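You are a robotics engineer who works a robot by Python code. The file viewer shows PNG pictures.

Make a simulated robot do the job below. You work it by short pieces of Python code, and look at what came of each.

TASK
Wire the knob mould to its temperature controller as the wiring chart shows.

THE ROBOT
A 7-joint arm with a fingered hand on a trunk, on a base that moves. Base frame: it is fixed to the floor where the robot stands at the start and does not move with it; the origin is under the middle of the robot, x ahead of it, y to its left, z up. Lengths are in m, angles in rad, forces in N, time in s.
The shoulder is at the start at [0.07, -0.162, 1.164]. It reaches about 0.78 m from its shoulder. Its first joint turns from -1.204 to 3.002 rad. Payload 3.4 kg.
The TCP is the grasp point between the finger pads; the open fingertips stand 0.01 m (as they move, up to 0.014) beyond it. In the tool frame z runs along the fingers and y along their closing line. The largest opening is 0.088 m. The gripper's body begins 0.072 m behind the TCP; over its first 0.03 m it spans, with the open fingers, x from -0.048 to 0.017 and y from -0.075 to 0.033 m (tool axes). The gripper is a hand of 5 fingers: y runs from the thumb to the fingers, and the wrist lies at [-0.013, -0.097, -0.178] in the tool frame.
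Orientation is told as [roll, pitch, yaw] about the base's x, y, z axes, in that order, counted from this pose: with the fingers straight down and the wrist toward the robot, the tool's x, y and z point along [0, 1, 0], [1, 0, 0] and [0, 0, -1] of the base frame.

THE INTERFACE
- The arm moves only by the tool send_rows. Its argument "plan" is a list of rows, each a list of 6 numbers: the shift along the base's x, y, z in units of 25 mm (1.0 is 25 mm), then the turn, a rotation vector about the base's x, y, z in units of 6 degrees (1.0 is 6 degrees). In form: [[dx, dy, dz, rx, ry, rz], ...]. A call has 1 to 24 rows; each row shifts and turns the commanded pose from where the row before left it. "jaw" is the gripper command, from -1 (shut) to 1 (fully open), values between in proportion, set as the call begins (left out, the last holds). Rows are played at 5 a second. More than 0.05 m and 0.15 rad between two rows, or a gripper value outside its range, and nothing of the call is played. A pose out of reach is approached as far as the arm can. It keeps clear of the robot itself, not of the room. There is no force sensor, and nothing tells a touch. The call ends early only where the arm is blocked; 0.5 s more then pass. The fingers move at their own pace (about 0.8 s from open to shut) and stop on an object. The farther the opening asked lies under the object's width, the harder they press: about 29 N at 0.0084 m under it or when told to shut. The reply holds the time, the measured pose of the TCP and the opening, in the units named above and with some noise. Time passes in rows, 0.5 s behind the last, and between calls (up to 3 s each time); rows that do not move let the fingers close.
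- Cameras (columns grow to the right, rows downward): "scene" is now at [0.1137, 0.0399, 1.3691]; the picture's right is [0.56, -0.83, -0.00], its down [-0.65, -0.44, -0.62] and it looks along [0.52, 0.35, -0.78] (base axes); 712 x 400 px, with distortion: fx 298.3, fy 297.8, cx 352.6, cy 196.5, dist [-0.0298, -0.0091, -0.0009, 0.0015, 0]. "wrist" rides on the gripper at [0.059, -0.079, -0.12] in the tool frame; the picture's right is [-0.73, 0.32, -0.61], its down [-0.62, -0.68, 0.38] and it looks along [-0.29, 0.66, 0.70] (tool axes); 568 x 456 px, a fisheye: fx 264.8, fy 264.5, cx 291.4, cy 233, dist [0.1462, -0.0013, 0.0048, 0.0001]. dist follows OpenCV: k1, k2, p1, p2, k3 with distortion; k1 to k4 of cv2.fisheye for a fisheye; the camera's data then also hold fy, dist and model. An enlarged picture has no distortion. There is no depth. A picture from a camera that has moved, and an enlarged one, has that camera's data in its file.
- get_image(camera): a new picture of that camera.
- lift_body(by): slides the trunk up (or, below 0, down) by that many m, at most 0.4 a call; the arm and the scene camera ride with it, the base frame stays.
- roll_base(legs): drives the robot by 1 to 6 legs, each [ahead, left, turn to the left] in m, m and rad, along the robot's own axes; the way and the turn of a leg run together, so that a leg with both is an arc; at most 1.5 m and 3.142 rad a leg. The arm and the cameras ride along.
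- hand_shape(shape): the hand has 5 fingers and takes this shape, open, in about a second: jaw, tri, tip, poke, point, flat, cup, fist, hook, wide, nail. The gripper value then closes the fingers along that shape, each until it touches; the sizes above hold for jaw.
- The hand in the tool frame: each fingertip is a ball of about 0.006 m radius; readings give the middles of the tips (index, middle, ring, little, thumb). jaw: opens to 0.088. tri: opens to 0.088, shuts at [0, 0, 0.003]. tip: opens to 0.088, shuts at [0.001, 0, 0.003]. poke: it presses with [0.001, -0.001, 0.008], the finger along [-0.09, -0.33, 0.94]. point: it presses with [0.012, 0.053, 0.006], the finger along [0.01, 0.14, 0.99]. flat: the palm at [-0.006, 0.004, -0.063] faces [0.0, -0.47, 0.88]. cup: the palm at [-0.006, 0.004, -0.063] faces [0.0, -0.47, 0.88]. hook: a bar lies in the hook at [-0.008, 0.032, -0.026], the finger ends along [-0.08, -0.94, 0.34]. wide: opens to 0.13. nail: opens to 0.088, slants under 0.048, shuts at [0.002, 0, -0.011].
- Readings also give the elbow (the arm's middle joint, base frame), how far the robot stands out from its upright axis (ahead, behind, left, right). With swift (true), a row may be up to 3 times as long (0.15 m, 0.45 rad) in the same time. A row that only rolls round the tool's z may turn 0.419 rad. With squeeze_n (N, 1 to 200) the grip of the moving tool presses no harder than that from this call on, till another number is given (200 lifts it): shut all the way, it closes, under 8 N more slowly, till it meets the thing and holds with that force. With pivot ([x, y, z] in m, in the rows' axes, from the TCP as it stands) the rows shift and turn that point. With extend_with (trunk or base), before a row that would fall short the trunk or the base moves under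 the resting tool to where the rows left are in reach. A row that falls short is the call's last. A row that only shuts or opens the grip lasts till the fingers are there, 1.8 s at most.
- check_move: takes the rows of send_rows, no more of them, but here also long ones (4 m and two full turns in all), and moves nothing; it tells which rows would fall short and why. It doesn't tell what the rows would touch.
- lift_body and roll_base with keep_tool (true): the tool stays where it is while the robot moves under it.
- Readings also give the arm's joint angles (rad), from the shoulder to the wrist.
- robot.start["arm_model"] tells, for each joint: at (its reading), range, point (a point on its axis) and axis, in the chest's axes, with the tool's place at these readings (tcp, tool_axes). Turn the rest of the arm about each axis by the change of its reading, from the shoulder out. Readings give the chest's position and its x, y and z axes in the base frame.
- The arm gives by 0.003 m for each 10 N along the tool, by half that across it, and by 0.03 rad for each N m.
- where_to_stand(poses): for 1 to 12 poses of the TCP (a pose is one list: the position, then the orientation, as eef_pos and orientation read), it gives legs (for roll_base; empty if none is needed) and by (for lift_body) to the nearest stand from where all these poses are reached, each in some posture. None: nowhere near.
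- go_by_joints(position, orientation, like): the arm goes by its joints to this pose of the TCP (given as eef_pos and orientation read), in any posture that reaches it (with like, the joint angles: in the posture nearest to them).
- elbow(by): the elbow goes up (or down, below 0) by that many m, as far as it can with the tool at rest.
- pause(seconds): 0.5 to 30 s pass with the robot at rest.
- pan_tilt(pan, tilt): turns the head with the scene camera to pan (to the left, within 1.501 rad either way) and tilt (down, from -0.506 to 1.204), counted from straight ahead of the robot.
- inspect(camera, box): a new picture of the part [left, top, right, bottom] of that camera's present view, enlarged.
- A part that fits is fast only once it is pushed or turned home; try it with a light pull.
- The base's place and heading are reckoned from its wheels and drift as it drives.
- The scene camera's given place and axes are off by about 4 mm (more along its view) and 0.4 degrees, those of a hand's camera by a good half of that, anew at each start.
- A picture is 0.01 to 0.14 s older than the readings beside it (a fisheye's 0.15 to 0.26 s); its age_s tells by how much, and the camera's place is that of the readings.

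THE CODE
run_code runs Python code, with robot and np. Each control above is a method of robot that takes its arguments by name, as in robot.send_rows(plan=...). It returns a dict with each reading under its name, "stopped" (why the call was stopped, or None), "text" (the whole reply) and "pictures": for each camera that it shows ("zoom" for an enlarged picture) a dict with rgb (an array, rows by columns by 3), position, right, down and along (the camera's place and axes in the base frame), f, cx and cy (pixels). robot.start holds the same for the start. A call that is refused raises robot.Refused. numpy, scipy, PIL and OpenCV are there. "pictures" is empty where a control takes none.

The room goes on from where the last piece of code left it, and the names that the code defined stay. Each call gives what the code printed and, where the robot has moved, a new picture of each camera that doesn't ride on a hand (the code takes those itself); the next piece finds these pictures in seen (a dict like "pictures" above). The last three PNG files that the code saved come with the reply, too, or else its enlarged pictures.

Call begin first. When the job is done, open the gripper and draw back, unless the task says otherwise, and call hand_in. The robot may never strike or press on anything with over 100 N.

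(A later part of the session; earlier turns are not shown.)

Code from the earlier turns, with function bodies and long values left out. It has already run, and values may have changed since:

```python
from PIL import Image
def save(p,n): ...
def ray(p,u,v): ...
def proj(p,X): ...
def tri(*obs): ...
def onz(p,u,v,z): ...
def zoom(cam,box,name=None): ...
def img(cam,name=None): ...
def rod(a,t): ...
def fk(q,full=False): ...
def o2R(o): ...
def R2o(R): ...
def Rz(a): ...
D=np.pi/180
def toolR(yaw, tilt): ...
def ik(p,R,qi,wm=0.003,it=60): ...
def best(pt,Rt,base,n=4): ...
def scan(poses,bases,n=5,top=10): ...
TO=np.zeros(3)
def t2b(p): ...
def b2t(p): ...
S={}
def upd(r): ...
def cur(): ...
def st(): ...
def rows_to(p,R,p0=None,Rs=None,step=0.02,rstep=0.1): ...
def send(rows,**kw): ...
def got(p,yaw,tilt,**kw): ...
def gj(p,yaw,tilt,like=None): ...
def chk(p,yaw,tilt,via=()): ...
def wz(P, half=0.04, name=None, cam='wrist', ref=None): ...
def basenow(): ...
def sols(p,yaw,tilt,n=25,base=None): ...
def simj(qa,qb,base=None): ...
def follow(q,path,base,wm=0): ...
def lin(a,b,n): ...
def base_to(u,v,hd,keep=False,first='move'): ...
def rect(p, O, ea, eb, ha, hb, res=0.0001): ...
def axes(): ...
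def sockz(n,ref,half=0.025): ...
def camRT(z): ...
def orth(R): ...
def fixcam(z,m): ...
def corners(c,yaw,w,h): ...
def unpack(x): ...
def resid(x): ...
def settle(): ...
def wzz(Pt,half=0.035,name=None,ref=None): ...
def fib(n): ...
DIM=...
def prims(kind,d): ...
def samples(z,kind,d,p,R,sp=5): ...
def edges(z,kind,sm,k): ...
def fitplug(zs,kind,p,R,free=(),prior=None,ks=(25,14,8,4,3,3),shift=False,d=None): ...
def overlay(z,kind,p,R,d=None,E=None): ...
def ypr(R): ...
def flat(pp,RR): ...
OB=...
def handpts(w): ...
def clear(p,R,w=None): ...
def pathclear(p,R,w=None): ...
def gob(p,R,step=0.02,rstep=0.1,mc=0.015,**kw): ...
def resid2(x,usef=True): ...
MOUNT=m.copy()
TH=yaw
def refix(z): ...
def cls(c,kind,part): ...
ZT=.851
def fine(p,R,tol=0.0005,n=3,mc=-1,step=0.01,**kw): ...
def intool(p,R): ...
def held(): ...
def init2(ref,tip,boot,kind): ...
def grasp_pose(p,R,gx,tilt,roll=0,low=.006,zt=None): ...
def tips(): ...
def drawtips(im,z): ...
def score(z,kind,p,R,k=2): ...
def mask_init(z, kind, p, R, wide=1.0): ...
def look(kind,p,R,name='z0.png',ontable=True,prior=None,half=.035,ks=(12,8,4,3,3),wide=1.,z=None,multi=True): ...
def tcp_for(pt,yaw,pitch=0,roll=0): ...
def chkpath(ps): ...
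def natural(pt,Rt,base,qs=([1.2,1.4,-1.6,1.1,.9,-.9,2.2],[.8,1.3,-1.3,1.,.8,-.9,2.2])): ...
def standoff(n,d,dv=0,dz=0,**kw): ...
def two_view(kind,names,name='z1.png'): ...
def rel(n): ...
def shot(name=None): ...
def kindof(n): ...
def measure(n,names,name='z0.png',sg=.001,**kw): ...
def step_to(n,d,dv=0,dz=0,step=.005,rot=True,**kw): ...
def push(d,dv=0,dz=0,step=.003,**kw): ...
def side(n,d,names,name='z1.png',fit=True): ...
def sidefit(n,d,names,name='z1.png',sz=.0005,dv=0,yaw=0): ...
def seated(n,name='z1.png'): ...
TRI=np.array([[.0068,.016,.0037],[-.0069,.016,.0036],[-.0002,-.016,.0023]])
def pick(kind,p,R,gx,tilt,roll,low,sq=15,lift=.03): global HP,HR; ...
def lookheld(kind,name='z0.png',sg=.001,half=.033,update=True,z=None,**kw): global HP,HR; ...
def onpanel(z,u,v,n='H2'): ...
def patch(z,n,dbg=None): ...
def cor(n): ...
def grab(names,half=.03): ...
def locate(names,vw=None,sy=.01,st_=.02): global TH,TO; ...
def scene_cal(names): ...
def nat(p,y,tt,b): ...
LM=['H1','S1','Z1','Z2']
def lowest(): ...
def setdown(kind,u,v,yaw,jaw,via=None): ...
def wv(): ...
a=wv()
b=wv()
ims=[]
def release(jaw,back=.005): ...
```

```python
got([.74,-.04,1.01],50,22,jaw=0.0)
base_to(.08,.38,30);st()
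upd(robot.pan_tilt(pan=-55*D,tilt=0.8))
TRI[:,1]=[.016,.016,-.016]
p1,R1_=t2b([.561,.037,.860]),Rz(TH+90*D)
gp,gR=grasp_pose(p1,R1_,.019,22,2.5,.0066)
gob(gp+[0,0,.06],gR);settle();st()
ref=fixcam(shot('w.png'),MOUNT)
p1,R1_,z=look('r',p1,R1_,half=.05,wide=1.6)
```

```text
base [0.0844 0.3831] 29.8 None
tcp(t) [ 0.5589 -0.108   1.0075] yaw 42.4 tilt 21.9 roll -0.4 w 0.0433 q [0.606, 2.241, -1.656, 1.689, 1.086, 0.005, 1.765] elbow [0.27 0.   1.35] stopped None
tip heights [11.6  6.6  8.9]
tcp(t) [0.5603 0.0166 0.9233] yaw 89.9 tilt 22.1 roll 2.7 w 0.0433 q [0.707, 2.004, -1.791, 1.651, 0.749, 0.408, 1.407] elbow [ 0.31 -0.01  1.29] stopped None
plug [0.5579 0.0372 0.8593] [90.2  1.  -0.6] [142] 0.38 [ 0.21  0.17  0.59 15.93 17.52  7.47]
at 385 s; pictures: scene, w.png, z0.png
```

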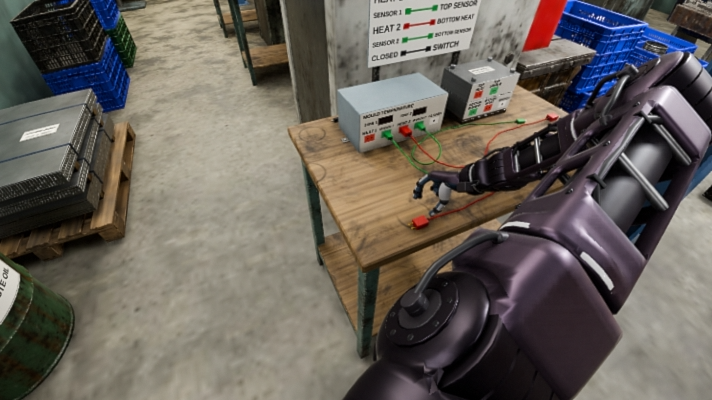

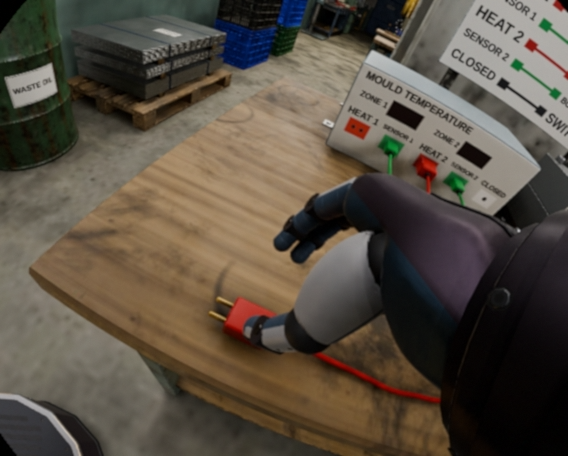

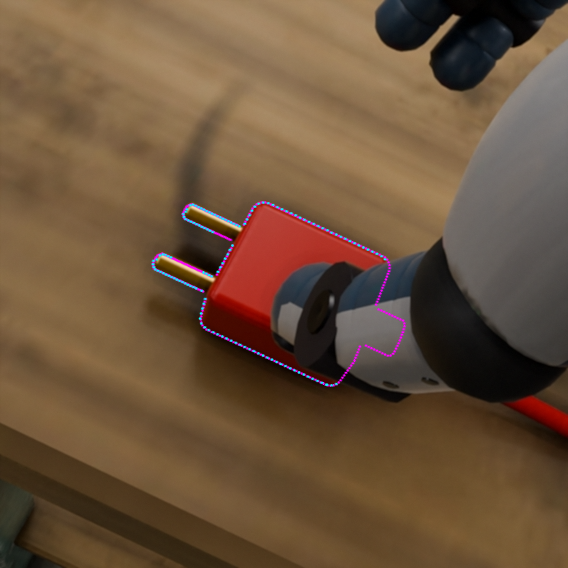

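```python
pick('r',p1,R1_,.018,22,2.5,.0066,sq=18,lift=.025)
path=[tcp_for([.555,.21,.89],90),tcp_for([.68,.12,.93],60),tcp_for([.745,.06,.94],30)]
if chkpath(path):
    for pp,RR in path: gob(pp,RR,step=.012,rstep=.08,mc=.01);st()
    settle();lookheld('r');shot('w.png')
```

```text
tip heights [11.6  6.6  8.9]
plug [0.5568 0.0363 0.8609] [90.1  0.3 -1.1] [175] 0.47 [ 0.17  0.13  0.36  9.81 12.33  6.26]
tip heights [11.6  6.6  8.9]
tcp(t) [0.5571 0.0173 0.8624] yaw 90.0 tilt 21.8 roll 2.5 w 0.0439 q [0.908, 1.864, -2.061, 1.543, 0.927, 0.433, 1.187] elbow [ 0.32 -0.02  1.24] stopped None
0.0179 [ 0.0057  0.0142  0.0045 -0.0084  0.0143  0.0032  0.0001 -0.0185  0.0019]
plug [0.5538 0.0393 0.8603] [91.6  0.7 -0.8] [137] 0.37 [ 0.2   0.16  0.39 10.12 13.79  6.86]
grip in plug [-18.7  -0.3  -1.3]
plug [0.554  0.0365 0.883 ] [94.7 -0.2 -2.4] [187] 0.44 [ 0.18  0.14  0.36  9.06 11.8   6.34]
 slip mm [-0.36 -1.1   0.09] deg(plug axes) [-1.7 -0.7  3.1] grip in plug [-18.2   0.3   0. ]
0.0183
every row is in reach

tcp(t) [0.5574 0.1909 0.8938] yaw 85.0 tilt 21.9 roll 0.1 w 0.0185 q [1.866, 2.065, -2.384, 2.176, 0.613, -0.578, 1.328] elbow [ 0.26 -0.03  1.16] stopped None
tcp(t) [0.6711 0.1026 0.9309] yaw 55.3 tilt 21.8 roll 0.3 w 0.0182 q [1.955, 1.881, -2.271, 1.854, 0.698, -0.806, 1.649] elbow [ 0.32 -0.01  1.17] stopped None
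tcp(t) [0.7297 0.0471 0.941 ] yaw 25.6 tilt 21.3 roll -0.1 w 0.0186 q [1.766, 1.62, -2.135, 1.581, 0.754, -1.03, 2.112] elbow [0.39 0.01 1.2 ] stopped None
plug [0.7451 0.059  0.939 ] [29.1 -0.6  0.8] [216] 0.7 [ 0.19  0.11  0.38 11.6  10.28  6.31]
 slip mm [ 0.23  0.42 -0.27] deg(plug axes) [ 0.6 -1.1 -1.3] grip in plug [-18.1  -0.   -0.4]
at 402 s; pictures: scene, z2.png, z0.png, w.png
```

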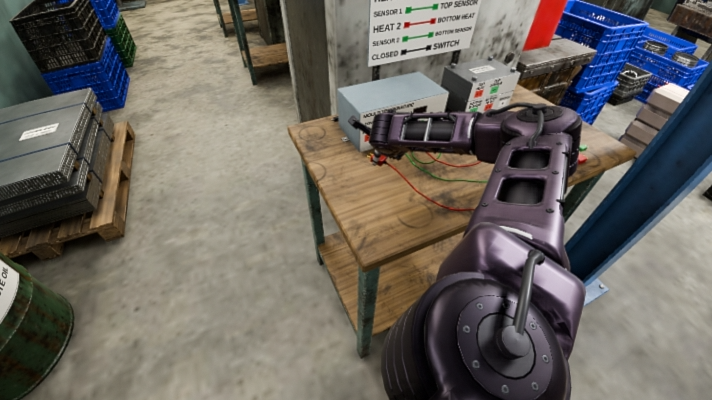

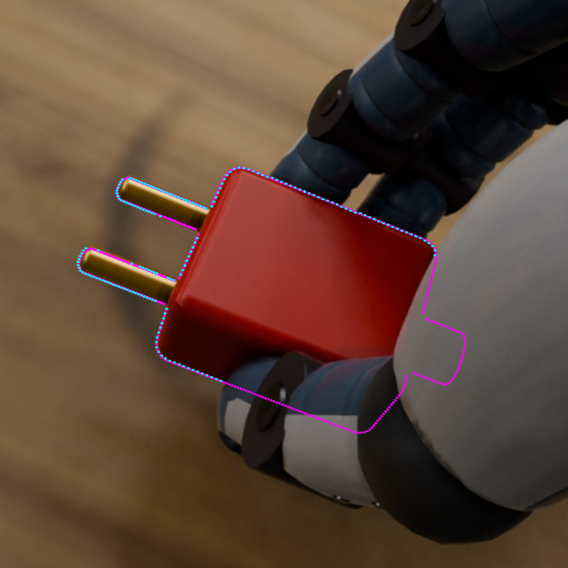

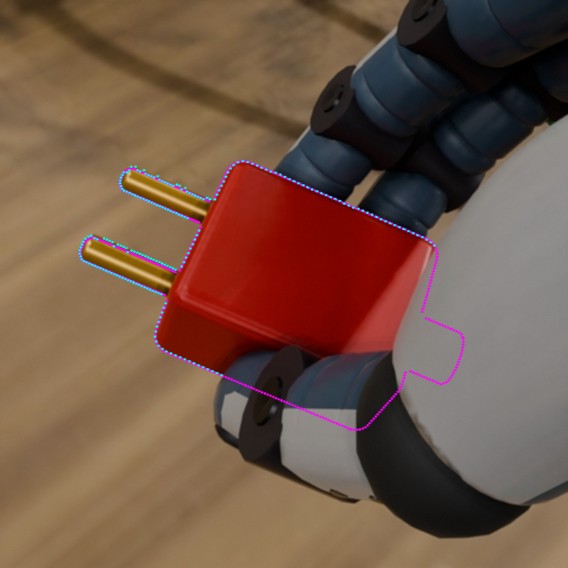

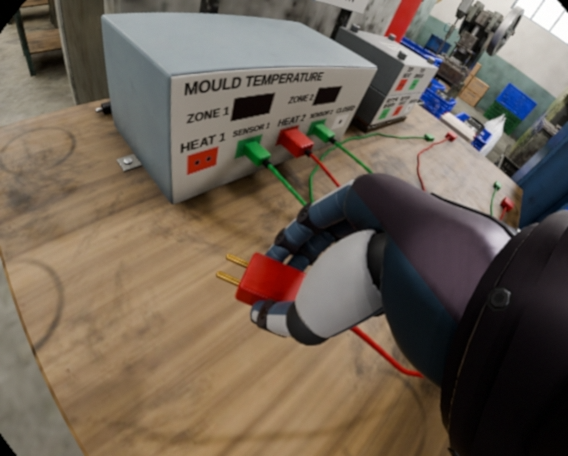

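```python
base_to(.205,.44,38,keep=True);st()
upd(robot.pan_tilt(pan=-42*D,tilt=0.7))
LM=['H1','Z1','Z2']
def align(n,LM,first=.062,sg=.0006,last=.02):
    pp,RR=standoff(n,first);gob(pp,RR,step=.01,rstep=.06,mc=.008);settle();measure(n,LM,sg=sg)
    step_to(n,.036);measure(n,LM,sg=sg,multi=False);st()
    step_to(n,last,rot=False);return measure(n,LM,sg=sg,multi=False)
path=[tcp_for([.79,.0,.925],0)]
if chkpath(path+[standoff('H1',-.01)]):
    gob(*path[0],step=.012,rstep=.08);settle();locate(LM+['CL'],sy=.03);measure('H1',LM)
    tip=align('H1',LM)
```

```text
base [0.2033 0.4407] 38.2 None
tcp(t) [0.7283 0.0459 0.9413] yaw 25.6 tilt 21.7 roll -0.1 w 0.0183 q [1.648, 2.265, -1.99, 1.909, 0.634, -0.969, 1.958] elbow [0.37 0.04 1.19] stopped None
every row is in reach

located ['H1', 'Z1', 'Z2', 'CL'] shift mm [-1.19 -1.65 -0.69] yaw -0.2 rms 0.74
located ['H1', 'Z1', 'Z2'] shift mm [-0.02  0.06  0.07] yaw -0.01 rms 0.87
plug [0.7909 0.0013 0.9265] [ 0.2 -0.7 -0.6] [219] 0.46 [ 0.13  0.19  0.37 10.73  9.3   6.54]
 slip mm [ 0.49  0.04 -0.21] deg(plug axes) [-0.2 -0.6 -0.3] grip in plug [-18.6  -0.2  -0.6]
  rel mm: tip [-72.8   2.9  25.3] face [-86.8   2.9  25.1] ypr [ 0.2 -0.7 -0.6] w 0.0183
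located ['H1', 'Z1', 'Z2'] shift mm [0.66 0.9  0.04] yaw -0.08 rms 0.91
plug [ 0.8163 -0.002   0.901 ] [-0.3  0.   0.1] [218] 0.46 [ 0.12  0.17  0.34 10.79  8.9   6.05]
 slip mm [-0.01  0.01  0.07] deg(plug axes) [ 0.   0.2 -0. ] grip in plug [-18.6  -0.2  -0.5]
  rel mm: tip [-47.4  -0.5  -0.4] face [-61.4  -0.4  -0.4] ypr [-0.3  0.   0.1] w 0.0183
located ['H1', 'Z1', 'Z2'] shift mm [-1.1   0.46  0.33] yaw 0.1 rms 0.85
plug [ 0.8409 -0.0016  0.9024] [ 0.3 -0.1  0.2] [193] 0.47 [ 0.11  0.18  0.36 11.55 10.54  7.03]
 slip mm [0.01 0.02 0.07] deg(plug axes) [ 0.  -0.2  0.2] grip in plug [-18.6  -0.1  -0.4]
  rel mm: tip [-22.8   0.1   1.1] face [-36.8  -0.    1.1] ypr [ 0.3 -0.1  0.2] w 0.0183
tcp(t) [ 0.8213 -0.0041  0.9044] yaw -3.0 tilt 20.2 roll 0.5 w 0.0183 q [1.724, 1.754, -2.262, 1.276, 0.86, -1.056, 2.347] elbow [0.52 0.09 1.19] stopped None
located ['H1', 'Z1', 'Z2'] shift mm [ 0.71 -0.95 -0.02] yaw -0.0 rms 1.23
plug [ 0.858  -0.0011  0.9003] [ 0.4 -0.1  0.3] [159] 0.5 [ 0.11  0.19  0.37 13.64 11.76  7.79]
 slip mm [-0.06  0.1   0.18] deg(plug axes) [0.1 0.1 0.1] grip in plug [-18.6   0.   -0.3]
  rel mm: tip [-5.7  0.6 -1. ] face [-19.7   0.5  -1. ] ypr [ 0.4 -0.1  0.3] w 0.0183
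at 418 s; pictures: scene, z0.png
```

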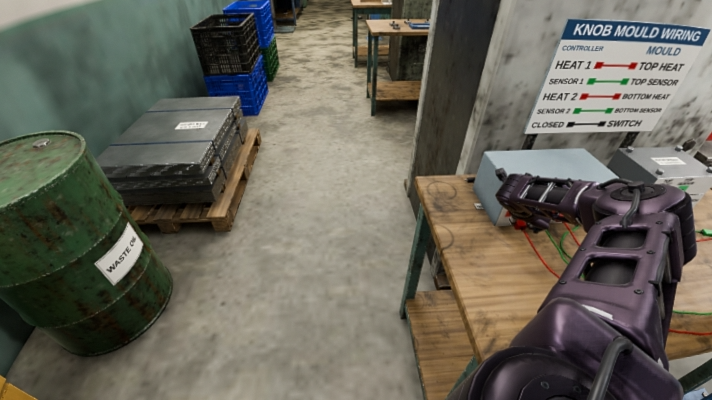

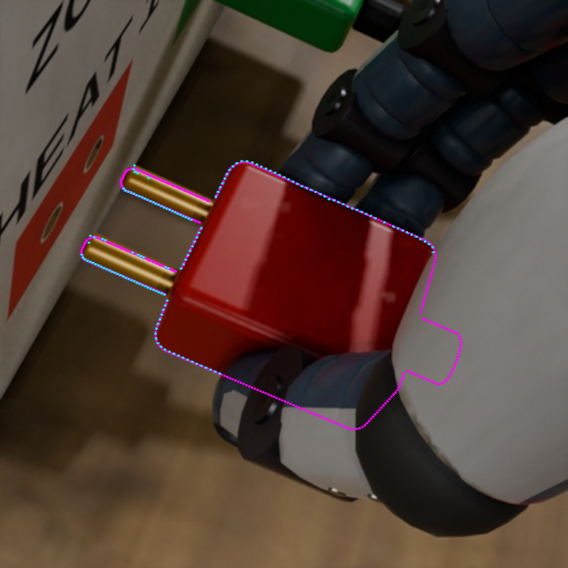

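```python
def enter(n,LM,tip,sg=.0006):
    push(-tip[0]-.0018,dv=-tip[1]*.8,dz=-tip[2]*.8,step=.002);a=wv()
    tip=measure(n,LM,sg=sg,multi=False,update=False,name=None)
    return a,tip
a,tip=enter('H1',LM,tip)
if np.abs(tip[1:]).max()<.001:
    push(.0055,dv=-tip[1]*.5,dz=-tip[2]*.5,step=.0017);b=wv();lookheld('r',None,multi=False,update=False)
    Image.fromarray(np.hstack([a,b])).save('z0.png')
```

```text
located ['Z1', 'Z2'] shift mm [0.17 0.96 0.27] yaw -0.11 rms 1.55
plug [ 0.863  -0.0029  0.901 ] [-2.8  1.   2. ] [144] 0.61 [ 0.12  0.22  0.41 17.92 14.3   9.33]
 slip mm [0.57 0.97 0.57] deg(plug axes) [ 1.7  1.  -3.1] grip in plug [-18.9   0.   -0.7]
  rel mm: tip [-1.4 -0.2 -0. ] face [-15.4  -0.3  -0. ] ypr [ 0.3 -0.   0.3] w 0.0177
plug [ 0.866  -0.0008  0.9015] [ 0.8 -1.9 -0.4] [135] 0.44 [ 0.17  0.2   0.44 16.93 14.92 10.43]
 slip mm [-0.51 -0.29 -0.72] deg(plug axes) [-0.7 -1.9  0.4] grip in plug [-18.1   0.1  -0.1]
at 421 s; pictures: scene, z0.png
```

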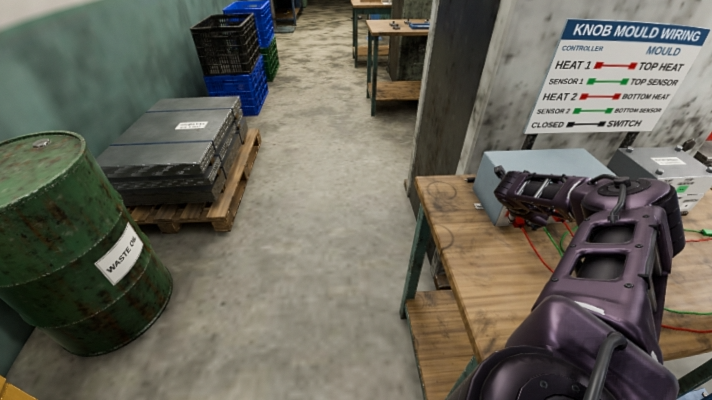

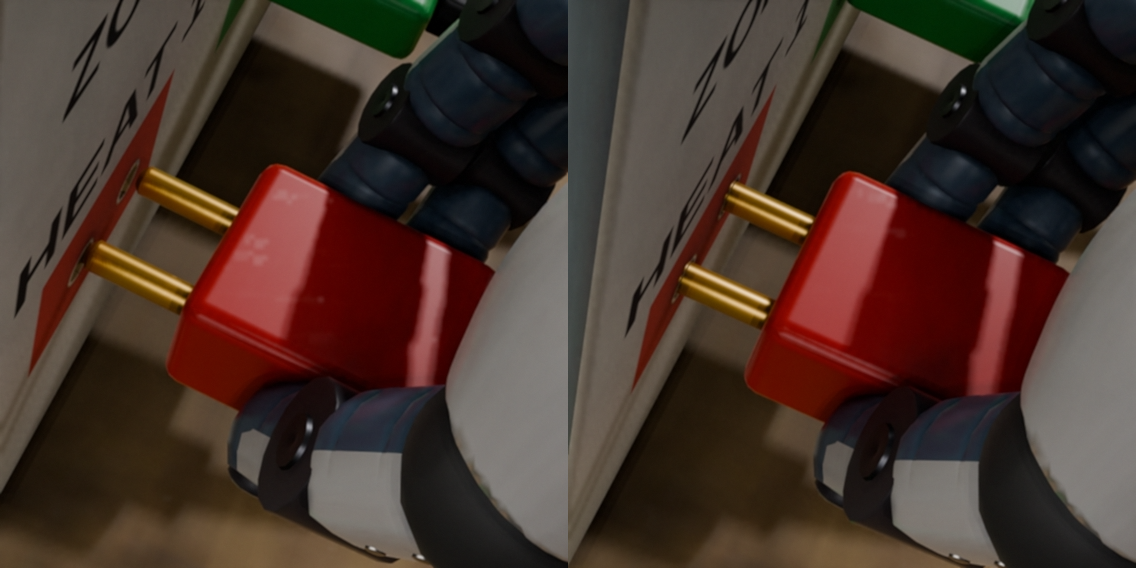

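```python
def drive(n,steps,dv=.0003,sq=25):
    send([[0]*6],jaw=-1,squeeze_n=sq);ims=[]
    for d_ in steps:
        push(d_,dv=dv,step=.0015);shot();rel(n);ims.append(wv())
    Image.fromarray(np.hstack(ims[-3:])).save('z0.png')
drive('H1',(.005,.005,.004,.003))
```

```text
rel mm: tip [ 7.   0.4 -1.4] face [-7.   0.3 -1.3] ypr [0.5 0.  0.2] w 0.0161
  rel mm: tip [10.6  0.1  0.2] face [-3.4 -0.   0.3] ypr [0.4 0.1 0.2] w 0.0162
  rel mm: tip [12.5 -1.2  0.3] face [-1.5 -1.2  0.3] ypr [0.2 0.2 0.2] w 0.0162
  rel mm: tip [15.2 -1.8  0.3] face [ 1.2 -1.9  0.3] ypr [0.3 0.3 0.2] w 0.0157
at 428 s; pictures: scene, z0.png
```

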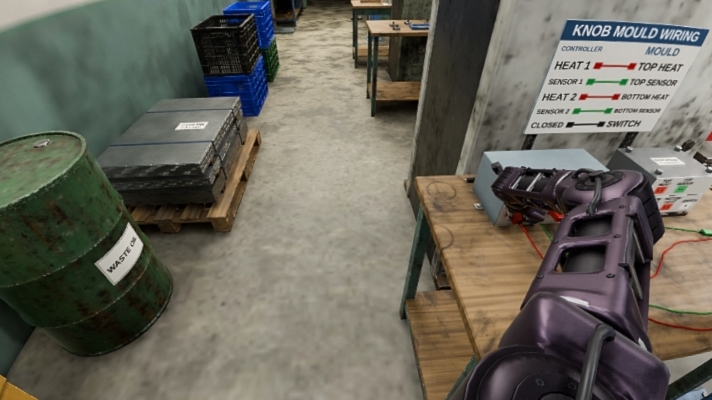

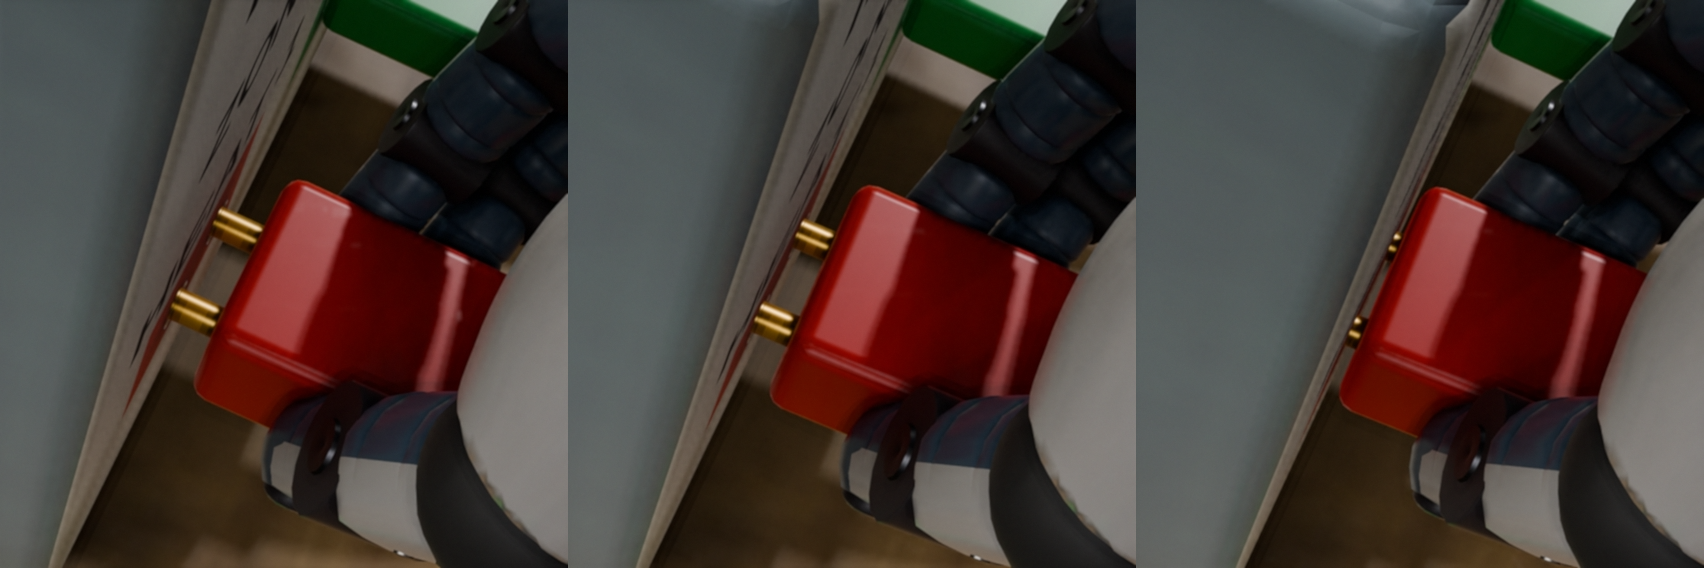

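```python
drive('H1',(.002,.002),dv=.0004)
release(-0.1)
locate(['CL','Z1','Z2']);seated('H1');shot('w.png')
```

```text
rel mm: tip [15.8 -1.1  0.4] face [ 1.8 -1.2  0.5] ypr [0.2 0.2 0.2] w 0.0159
  rel mm: tip [18.9 -0.6 -0.2] face [ 4.9 -0.7 -0.1] ypr [0.1 0.3 0.2] w 0.0165
tcp(t) [ 0.7909 -0.0013  0.9408] yaw -2.9 tilt 20.1 roll 0.5 w 0.0401 q [1.656, 1.915, -2.016, 1.494, 0.784, -1.225, 2.283] elbow [0.48 0.07 1.2 ] stopped None
located ['CL', 'Z1', 'Z2'] shift mm [-0.45  0.31  0.71] yaw 0.05 rms 0.77
H1 face [ 0.06 -0.22  0.13] [-0.1 -0.2  0.6] [126] 0.41 [ 0.13  0.13  0.32 25.03 15.    7.16]
at 439 s; pictures: scene, z0.png, z1.png, w.png
```

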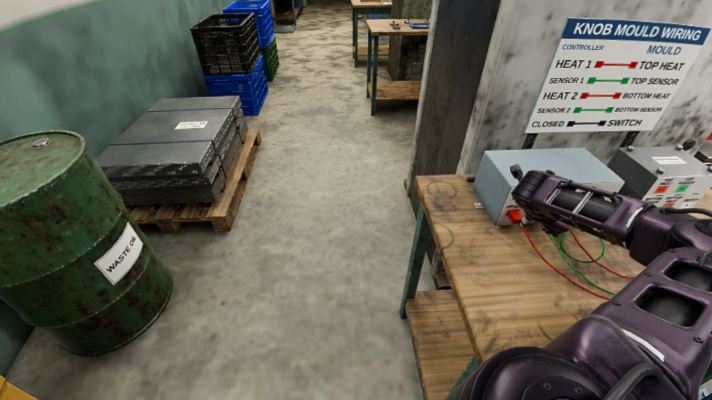

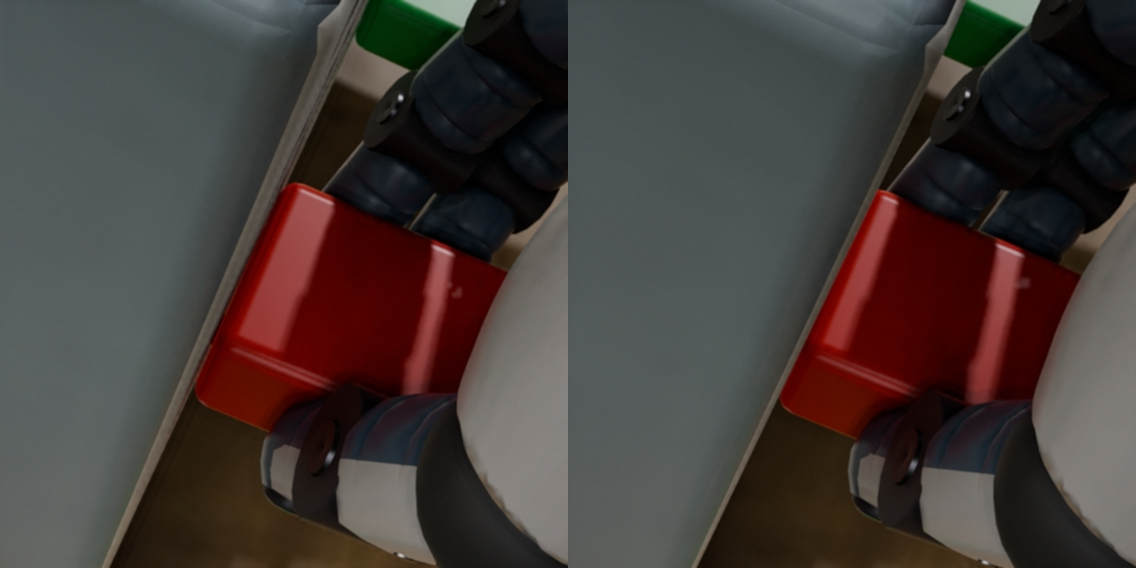

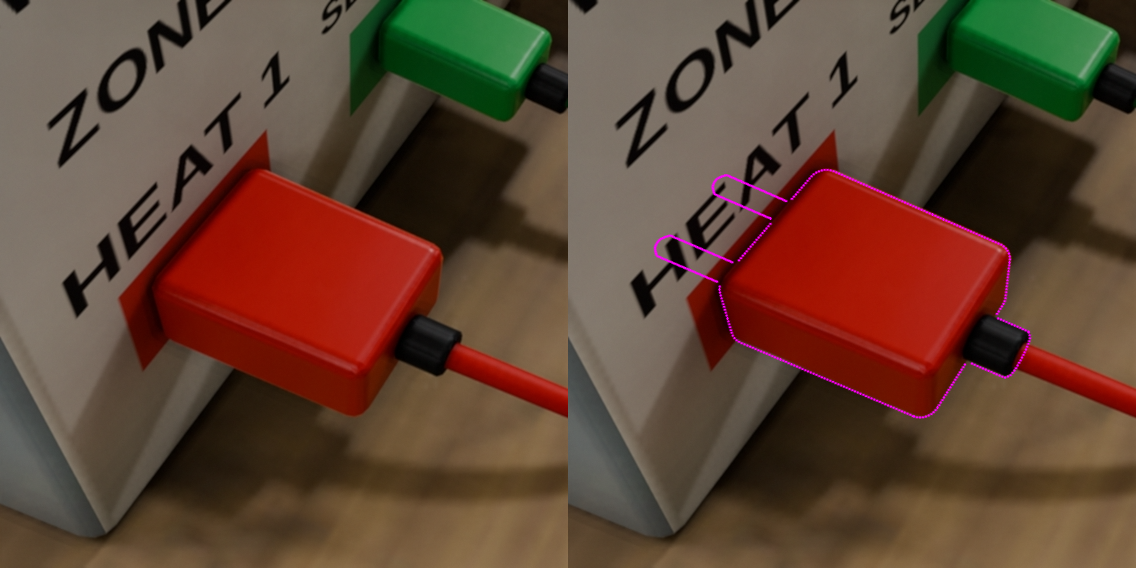

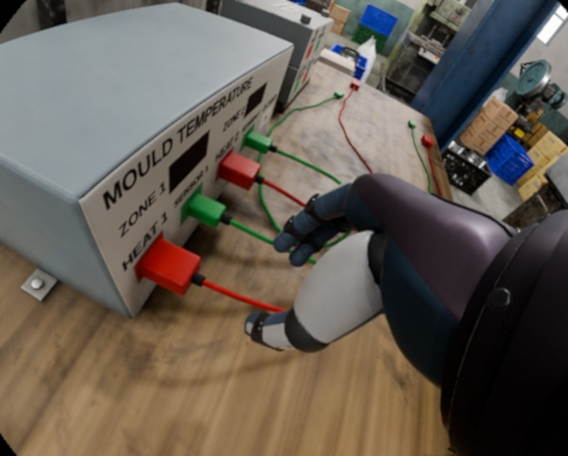

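```python
got([.72,.06,1.06],45,15)
ref=img('scene')
for n,uv in dict(pallet1=(225,231),pallet2=(262,140),drum1=(172,295),drum2=(140,335),legbl=(404,320),wallcorner=(408,212)).items(): print(n,b2t(onz(ref,*uv,0)))
print('bl corner',b2t(onz(ref,416,177,ZT)))
z=zoom('scene',[400,140,520,215],'z0.png')
```

```text
pallet1 [ 1.7331  1.2203 -0.0012]
pallet2 [ 2.945   1.1783 -0.0012]
drum1 [ 1.2624  1.3905 -0.0012]
drum2 [ 1.041   1.4674 -0.0012]
legbl [ 1.0491  0.1558 -0.0012]
wallcorner [ 1.8364 -0.0269 -0.0012]
bl corner [1.1095 0.1981 0.8498]
at 442 s; pictures: scene, z0.png
```

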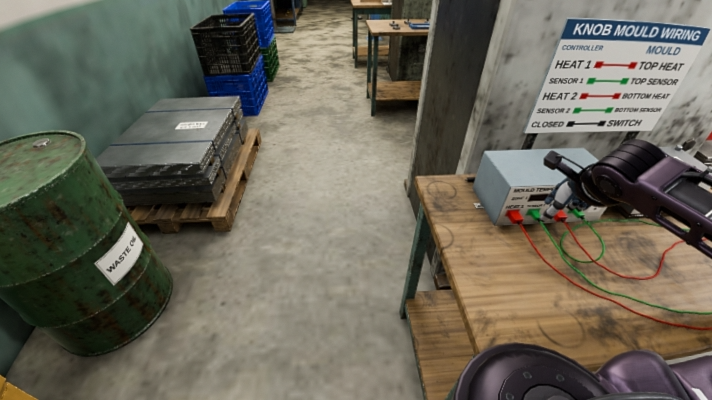

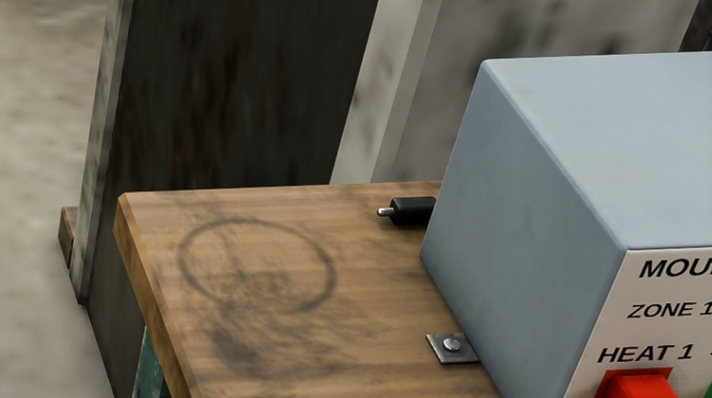

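```python
base_to(.58,.53,0,first='turn');st()
upd(robot.pan_tilt(pan=-45*D,tilt=0.75))
ref=img('scene');K1=wz(t2b([1.075,.03,.858]),.09,'z0.png',cam='scene',ref=ref)
```

```text
base [0.5794 0.528 ] 0.1 None
tcp(t) [ 0.7535 -0.0881  1.0597] yaw 6.8 tilt 15.1 roll 0.1 w 0.0401 q [1.47, 2.353, -1.51, 1.974, 1.11, -1.049, 1.314] elbow [0.45 0.13 1.24] stopped None
at 447 s; pictures: scene, z0.png
```

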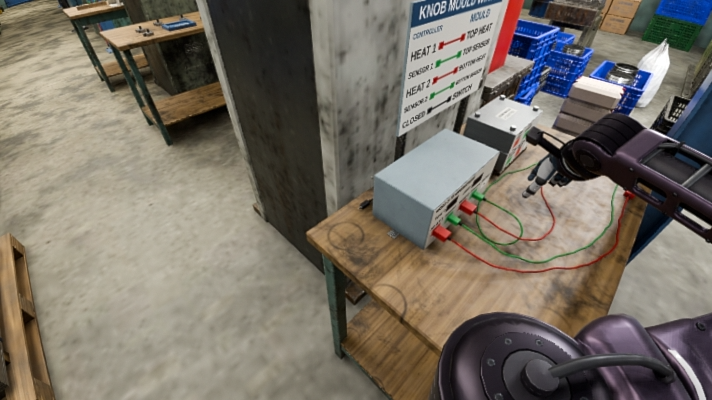

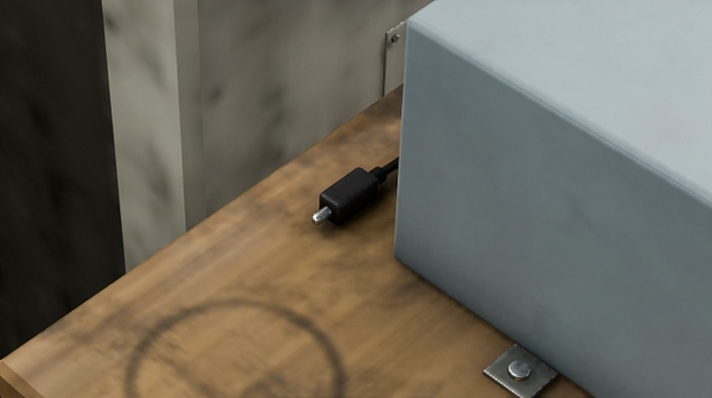

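```python
def onv(z,u,v,vv):
    o,d=ray(z,u,v);o=b2t(o);d=Rz(-TH)@d;return o+d*(vv-o[1])/d[1]
print('press edge',onv(K1,185,200,-.03),onv(K1,124,250,-.03),'ctl corner',b2t(onz(K1,395,257,ZT)),'edge',b2t(onz(K1,200,222,ZT)),'post',b2t(onz(K1,383,95,ZT)),'pin',b2t(onz(K1,316,219,.857)),'boot',b2t(onz(K1,385,171,.857)))
got([.74,.03,1.0],30,25);settle();st();locate(['Z1','Z2','CL'],sy=.03);locate(['Z1','Z2','CL'])
got([.85,.16,1.02],70,0);st()
got([1.0,.15,.95],90,-25);settle();st();shot('w.png')
```

```text
press edge [ 1.2642 -0.03    0.6827] [ 1.3273 -0.03    0.5929] ctl corner [1.0424 0.0385 0.8498] edge [1.1203 0.0853 0.8498] post [ 1.1206 -0.0386  0.8498] pin [1.08   0.0507 0.8558] boot [1.0792 0.0054 0.8558]
tcp(t) [0.739  0.032  1.0005] yaw 30.1 tilt 24.9 roll -0.1 w 0.0401 q [1.204, 2.564, -1.831, 2.251, 1.063, -0.302, 1.248] elbow [0.41 0.17 1.3 ] stopped None
located ['Z1', 'Z2', 'CL'] shift mm [ 0.87  0.79 -1.83] yaw 0.15 rms 0.43
located ['Z1', 'Z2', 'CL'] shift mm [-0.05  0.07  0.06] yaw -0.01 rms 0.4
tcp(t) [0.8141 0.1153 1.0142] yaw 56.9 tilt 8.2 roll 2.0 w 0.0401 q [1.166, 2.344, -1.597, 2.517, 0.848, -0.651, 1.22] elbow [0.47 0.13 1.29] stopped None
tcp(t) [1.     0.1486 0.9505] yaw 89.6 tilt -25.1 roll 0.1 w 0.0401 q [1.094, 1.466, -1.464, 2.204, 0.506, -1.185, 0.894] elbow [0.71 0.06 1.19] stopped None
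at 456 s; pictures: scene, w.png
```

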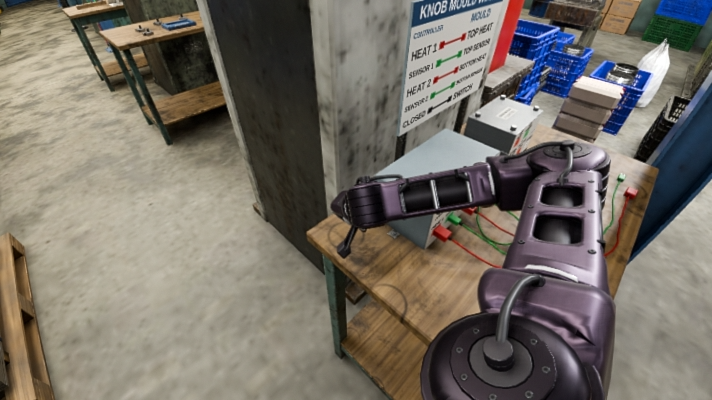

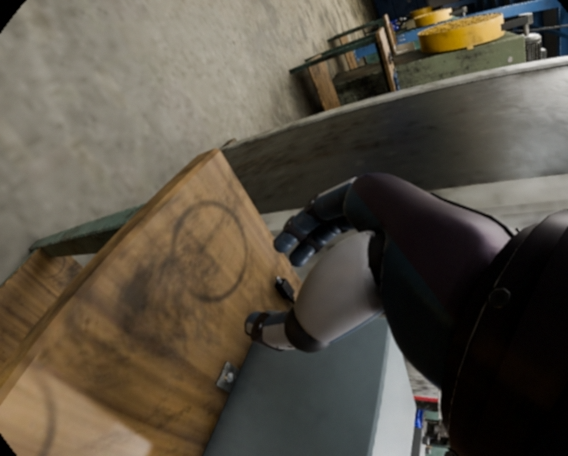

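```python
OB['ctl']=([.877,-.277,.8],[1.038,.034,.99]);OB['wall']=([1.25,-1.2,0],[2,0,3]);OB['chart']=([1.11,-.45,.8],[1.2,.02,1.4])
upd(robot.hand_shape(shape='tip'));send([[0]*6]*2,jaw=-0.4)
kv=[]
for p,y,tt in [([1.05,.10,.94],90,-45),([1.085,.09,.92],100,-45),([1.06,.085,.89],90,-48)]:
    got(p,y,tt,mc=.012);settle();st();ref=shot('w.png');kv.append(wzz([1.074,.025,.857],.04,ref=ref))
Image.fromarray(np.hstack([z['rgb'] for z in kv])).save('z0.png')
```

```text
tcp(t) [1.0492 0.1007 0.939 ] yaw 90.0 tilt -44.6 roll -0.2 w 0.0256 q [1.117, 1.288, -1.553, 1.965, 0.272, -1.307, 0.773] elbow [0.75 0.07 1.17] stopped None
tcp(t) [1.0855 0.0896 0.9204] yaw 99.9 tilt -45.4 roll 0.1 w 0.0256 q [1.094, 1.264, -1.564, 1.808, 0.213, -1.038, 0.679] elbow [0.76 0.08 1.16] stopped None
tcp(t) [1.0603 0.0854 0.8909] yaw 90.2 tilt -47.7 roll -0.1 w 0.0256 q [1.009, 1.203, -1.573, 1.796, 0.138, -1.232, 0.84] elbow [0.77 0.09 1.15] stopped None
at 463 s; pictures: scene, w.png, z0.png
```

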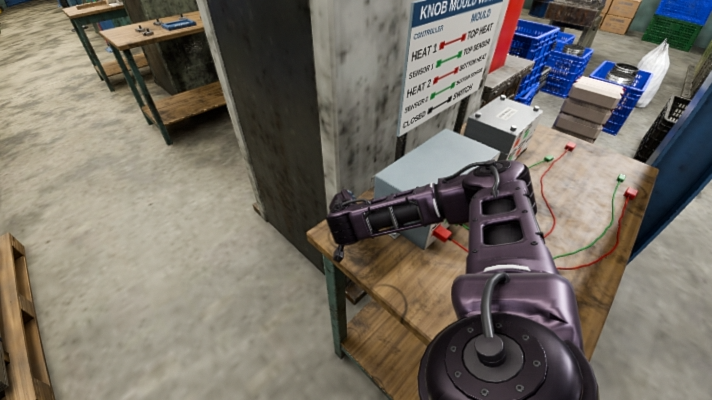

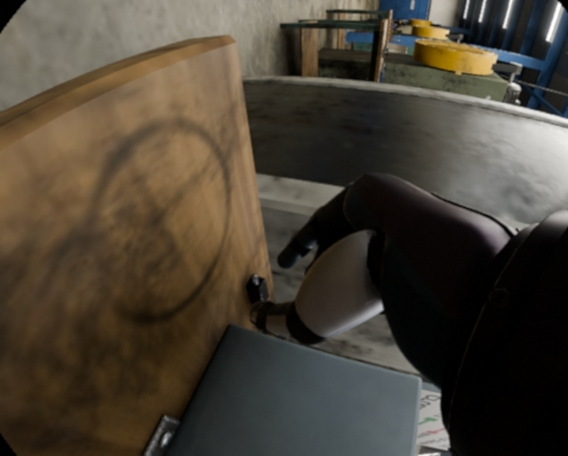

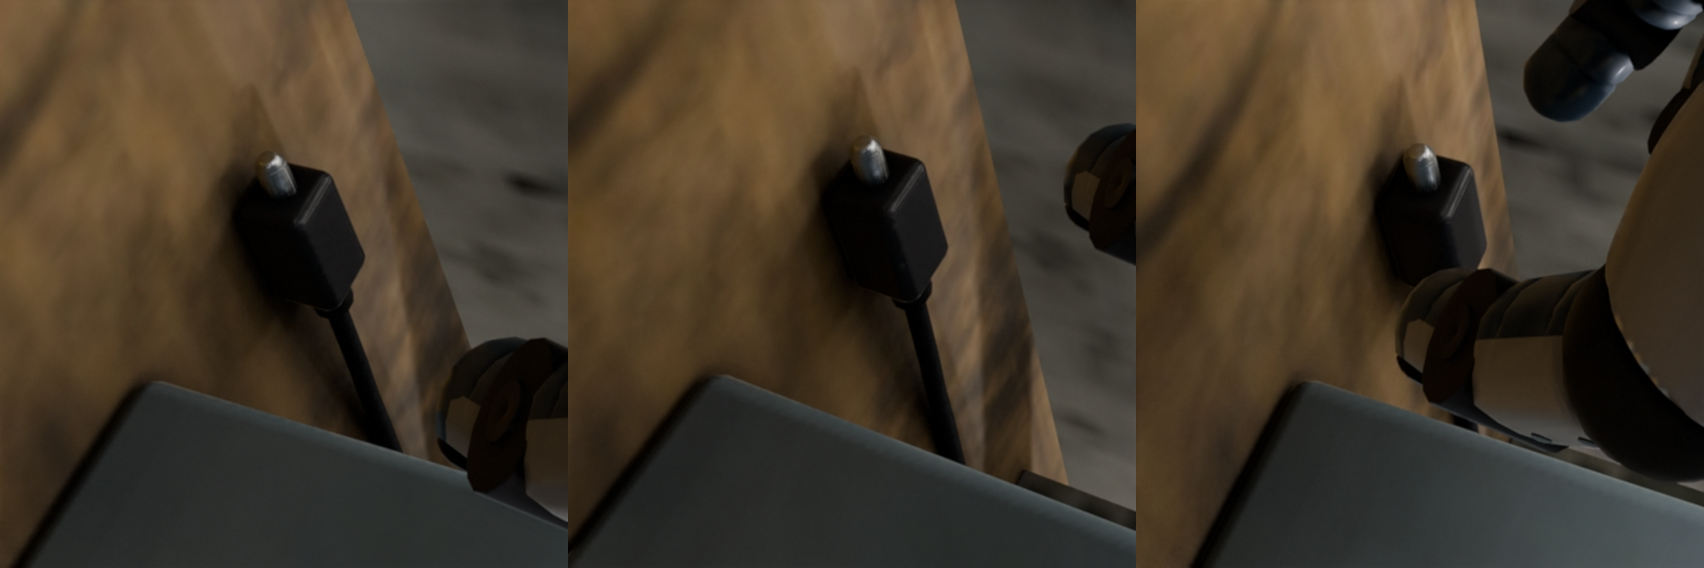

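```python
print(tri((kv[0],268,162),(kv[1],296,146),(kv[2],281,154)), b2t(tri((kv[0],268,162),(kv[1],296,146),(kv[2],281,154))[0]))
for z,uv,c in zip(kv,[(268,162),(296,146),(281,154)],[(152,381),(150,375),(170,381)]): print(b2t(onz(z,*uv,t2b([0,0,ZT+.0065])[2])),b2t(onz(z,*c,t2b([0,0,ZT])[2])))
DIM['k'].update(L=.028,W=.013,H=.013,r=.002,Lp=.011,pw=.005,Lb=.008,rb=.004)
Image.fromarray(np.hstack([overlay(z,'k',t2b([1.075,.035,.8575]),Rz(TH+90*D)) for z in kv])).save('z0.png')
print(TO)
```

```text
(array([0.9698, 0.488 , 0.8575]), [0.0009, 0.0005, 0.0008]) [1.0844 0.0466 0.858 ]
[1.0837 0.0464 0.8575] [1.0478 0.0302 0.851 ]
[1.0854 0.045  0.8575] [1.049  0.0287 0.851 ]
[1.0858 0.0459 0.8575] [1.0501 0.0279 0.851 ]
[ 0.0002  0.0001 -0.0006]
at 463 s; pictures: z0.png
```

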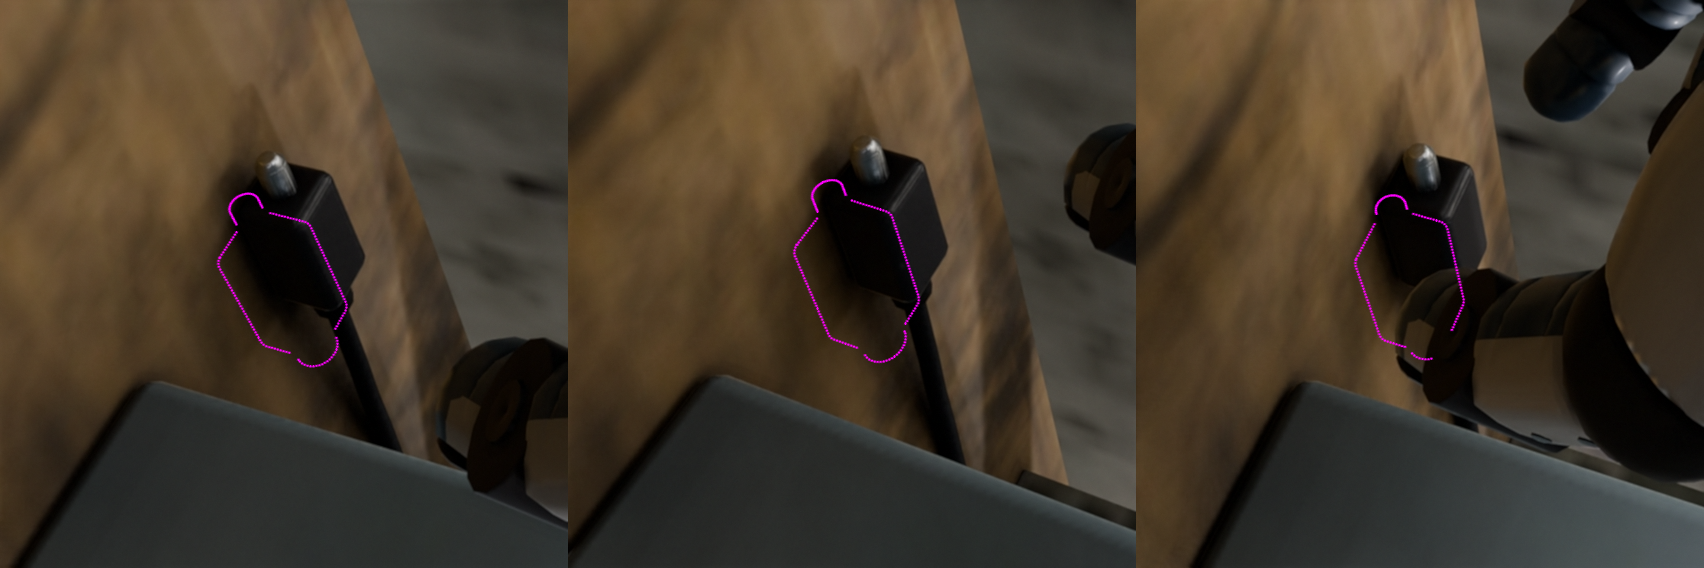

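```python
OB['ctl'][1][0]=1.046
print(clear(t2b([1.083,.030,.860]),Rz(TH)@toolR(90*D,-48*D),.025))
got([1.083,.058,.872],90,-48,mc=.004,step=.008);settle();st();ref=shot('w.png')
z=wzz([1.083,.03,.857],.04,ref=ref);kv.append(z)
Image.fromarray(np.hstack([z['rgb'],overlay(z,'k',t2b([1.083,.037,.8575]),Rz(TH+90*D))])).save('z0.png')
```

```text
{'ctl': (0.0028, 5), 'mould': (0.3907, 1), 'table': (-0.0, 0), 'chart': (0.0045, 0), 'wall': (0.1345, 13), 'pillar': (0.9773, 1)}
tcp(t) [1.0811 0.056  0.8726] yaw 90.2 tilt -48.4 roll 0.0 w 0.0256 q [0.993, 1.154, -1.567, 1.6, 0.131, -1.094, 0.822] elbow [0.78 0.09 1.14] stopped None
at 465 s; pictures: scene, w.png, z0.png
```

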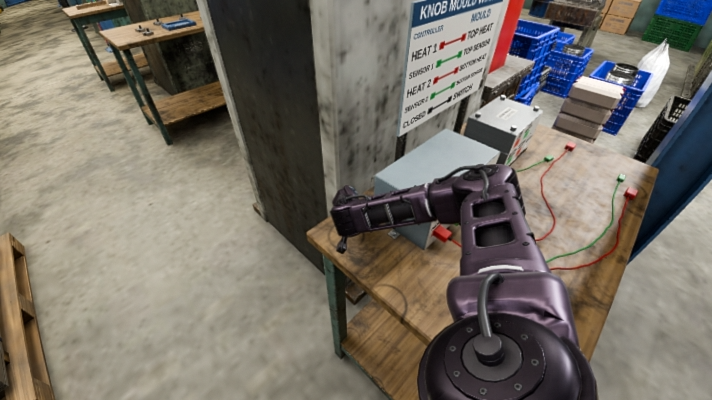

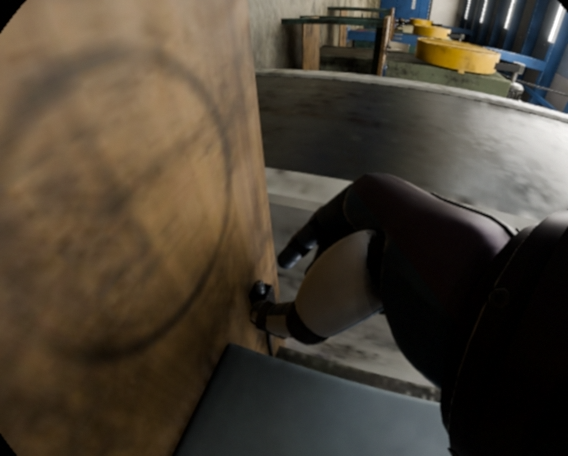

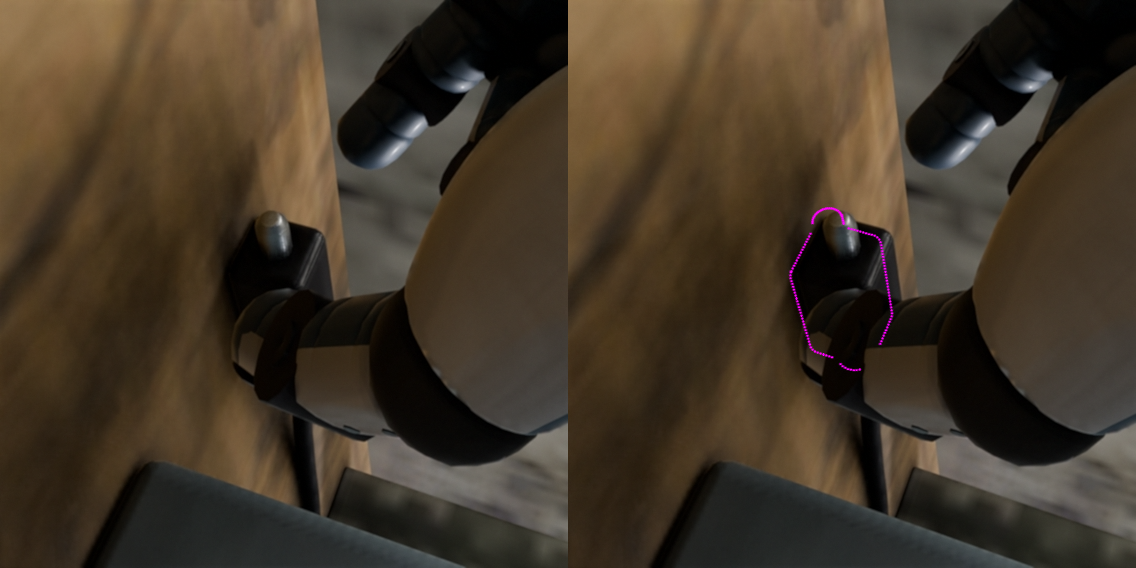

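```python
got([1.0835,.040,.862],90,-48,mc=-1,step=.005);got([1.0835,.030,.860],90,-48,mc=-1,step=.004);settle();st();a=wv()
send([[0]*6]*2,jaw=-1,squeeze_n=9);settle();st();b=wv();print(S['fingertips'])
Image.fromarray(np.hstack([a,b])).save('z0.png')
```

```text
tcp(t) [1.0852 0.0318 0.8595] yaw 89.9 tilt -48.0 roll -0.1 w 0.0256 q [0.995, 1.143, -1.599, 1.489, 0.129, -0.988, 0.845] elbow [0.78 0.1  1.13] stopped None
tcp(t) [1.085  0.0316 0.8596] yaw 89.9 tilt -48.0 roll -0.1 w 0.0104 q [0.995, 1.145, -1.599, 1.489, 0.129, -0.988, 0.845] elbow [0.78 0.1  1.14] stopped None
[[-0.0003, 0.0104, 0.0028], [-0.0067, -0.0025, -0.048], [-0.0214, -0.0057, -0.0532], [-0.0312, -0.0062, -0.0581], [-0.0005, -0.0099, 0.0015]]
at 470 s; pictures: scene, z0.png
```

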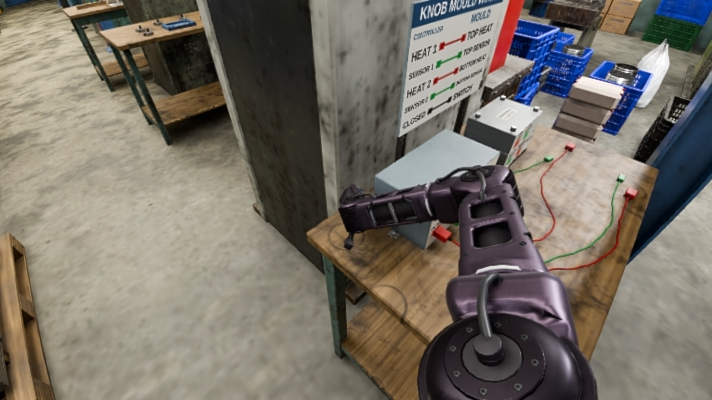

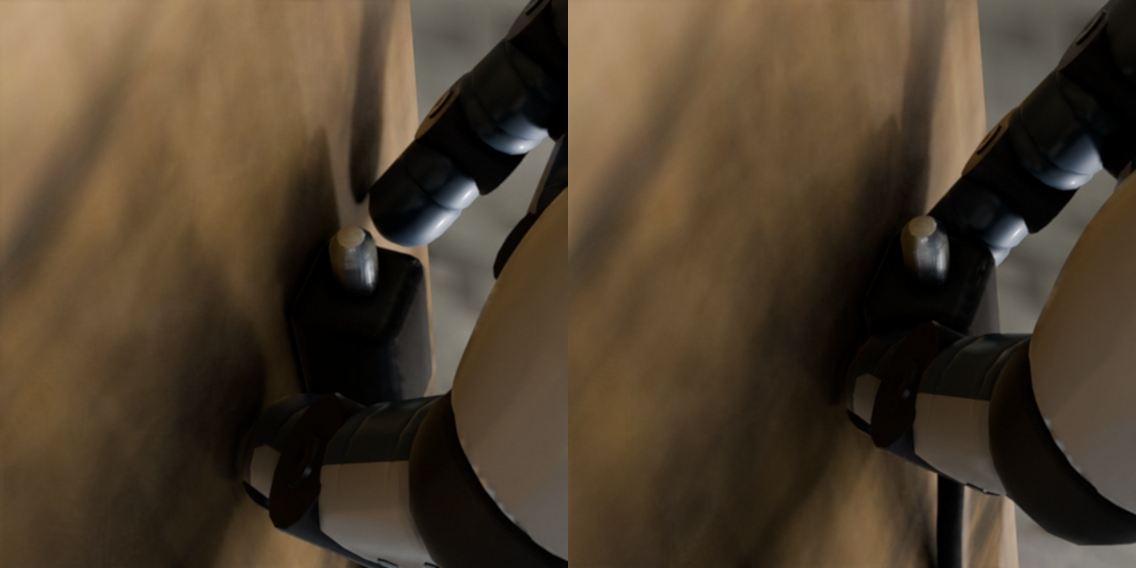

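```python
got([1.083,.06,.866],90,-48,mc=-1,step=.006)
got([1.06,.135,.875],92,-45,mc=.004,step=.01);settle();st();a=wv()
ref=img('scene');wz(t2b([1.05,.09,.858]),.1,'z1.png',cam='scene',ref=ref)
got([1.0,.145,.88],98,-42,mc=.004,step=.01);settle();st();b=wv()
Image.fromarray(np.hstack([a,b])).save('z0.png');shot('w.png')
```

```text
tcp(t) [1.059  0.134  0.8752] yaw 91.8 tilt -45.0 roll 0.2 w 0.0096 q [1.012, 1.131, -1.614, 1.854, 0.129, -1.304, 0.906] elbow [0.78 0.1  1.13] stopped None
tcp(t) [1.0011 0.1453 0.8806] yaw 98.0 tilt -41.7 roll 0.1 w 0.0113 q [0.937, 1.311, -1.63, 2.11, 0.04, -1.257, 0.951] elbow [0.73 0.07 1.15] stopped None
at 480 s; pictures: scene, z1.png, z0.png, w.png
```

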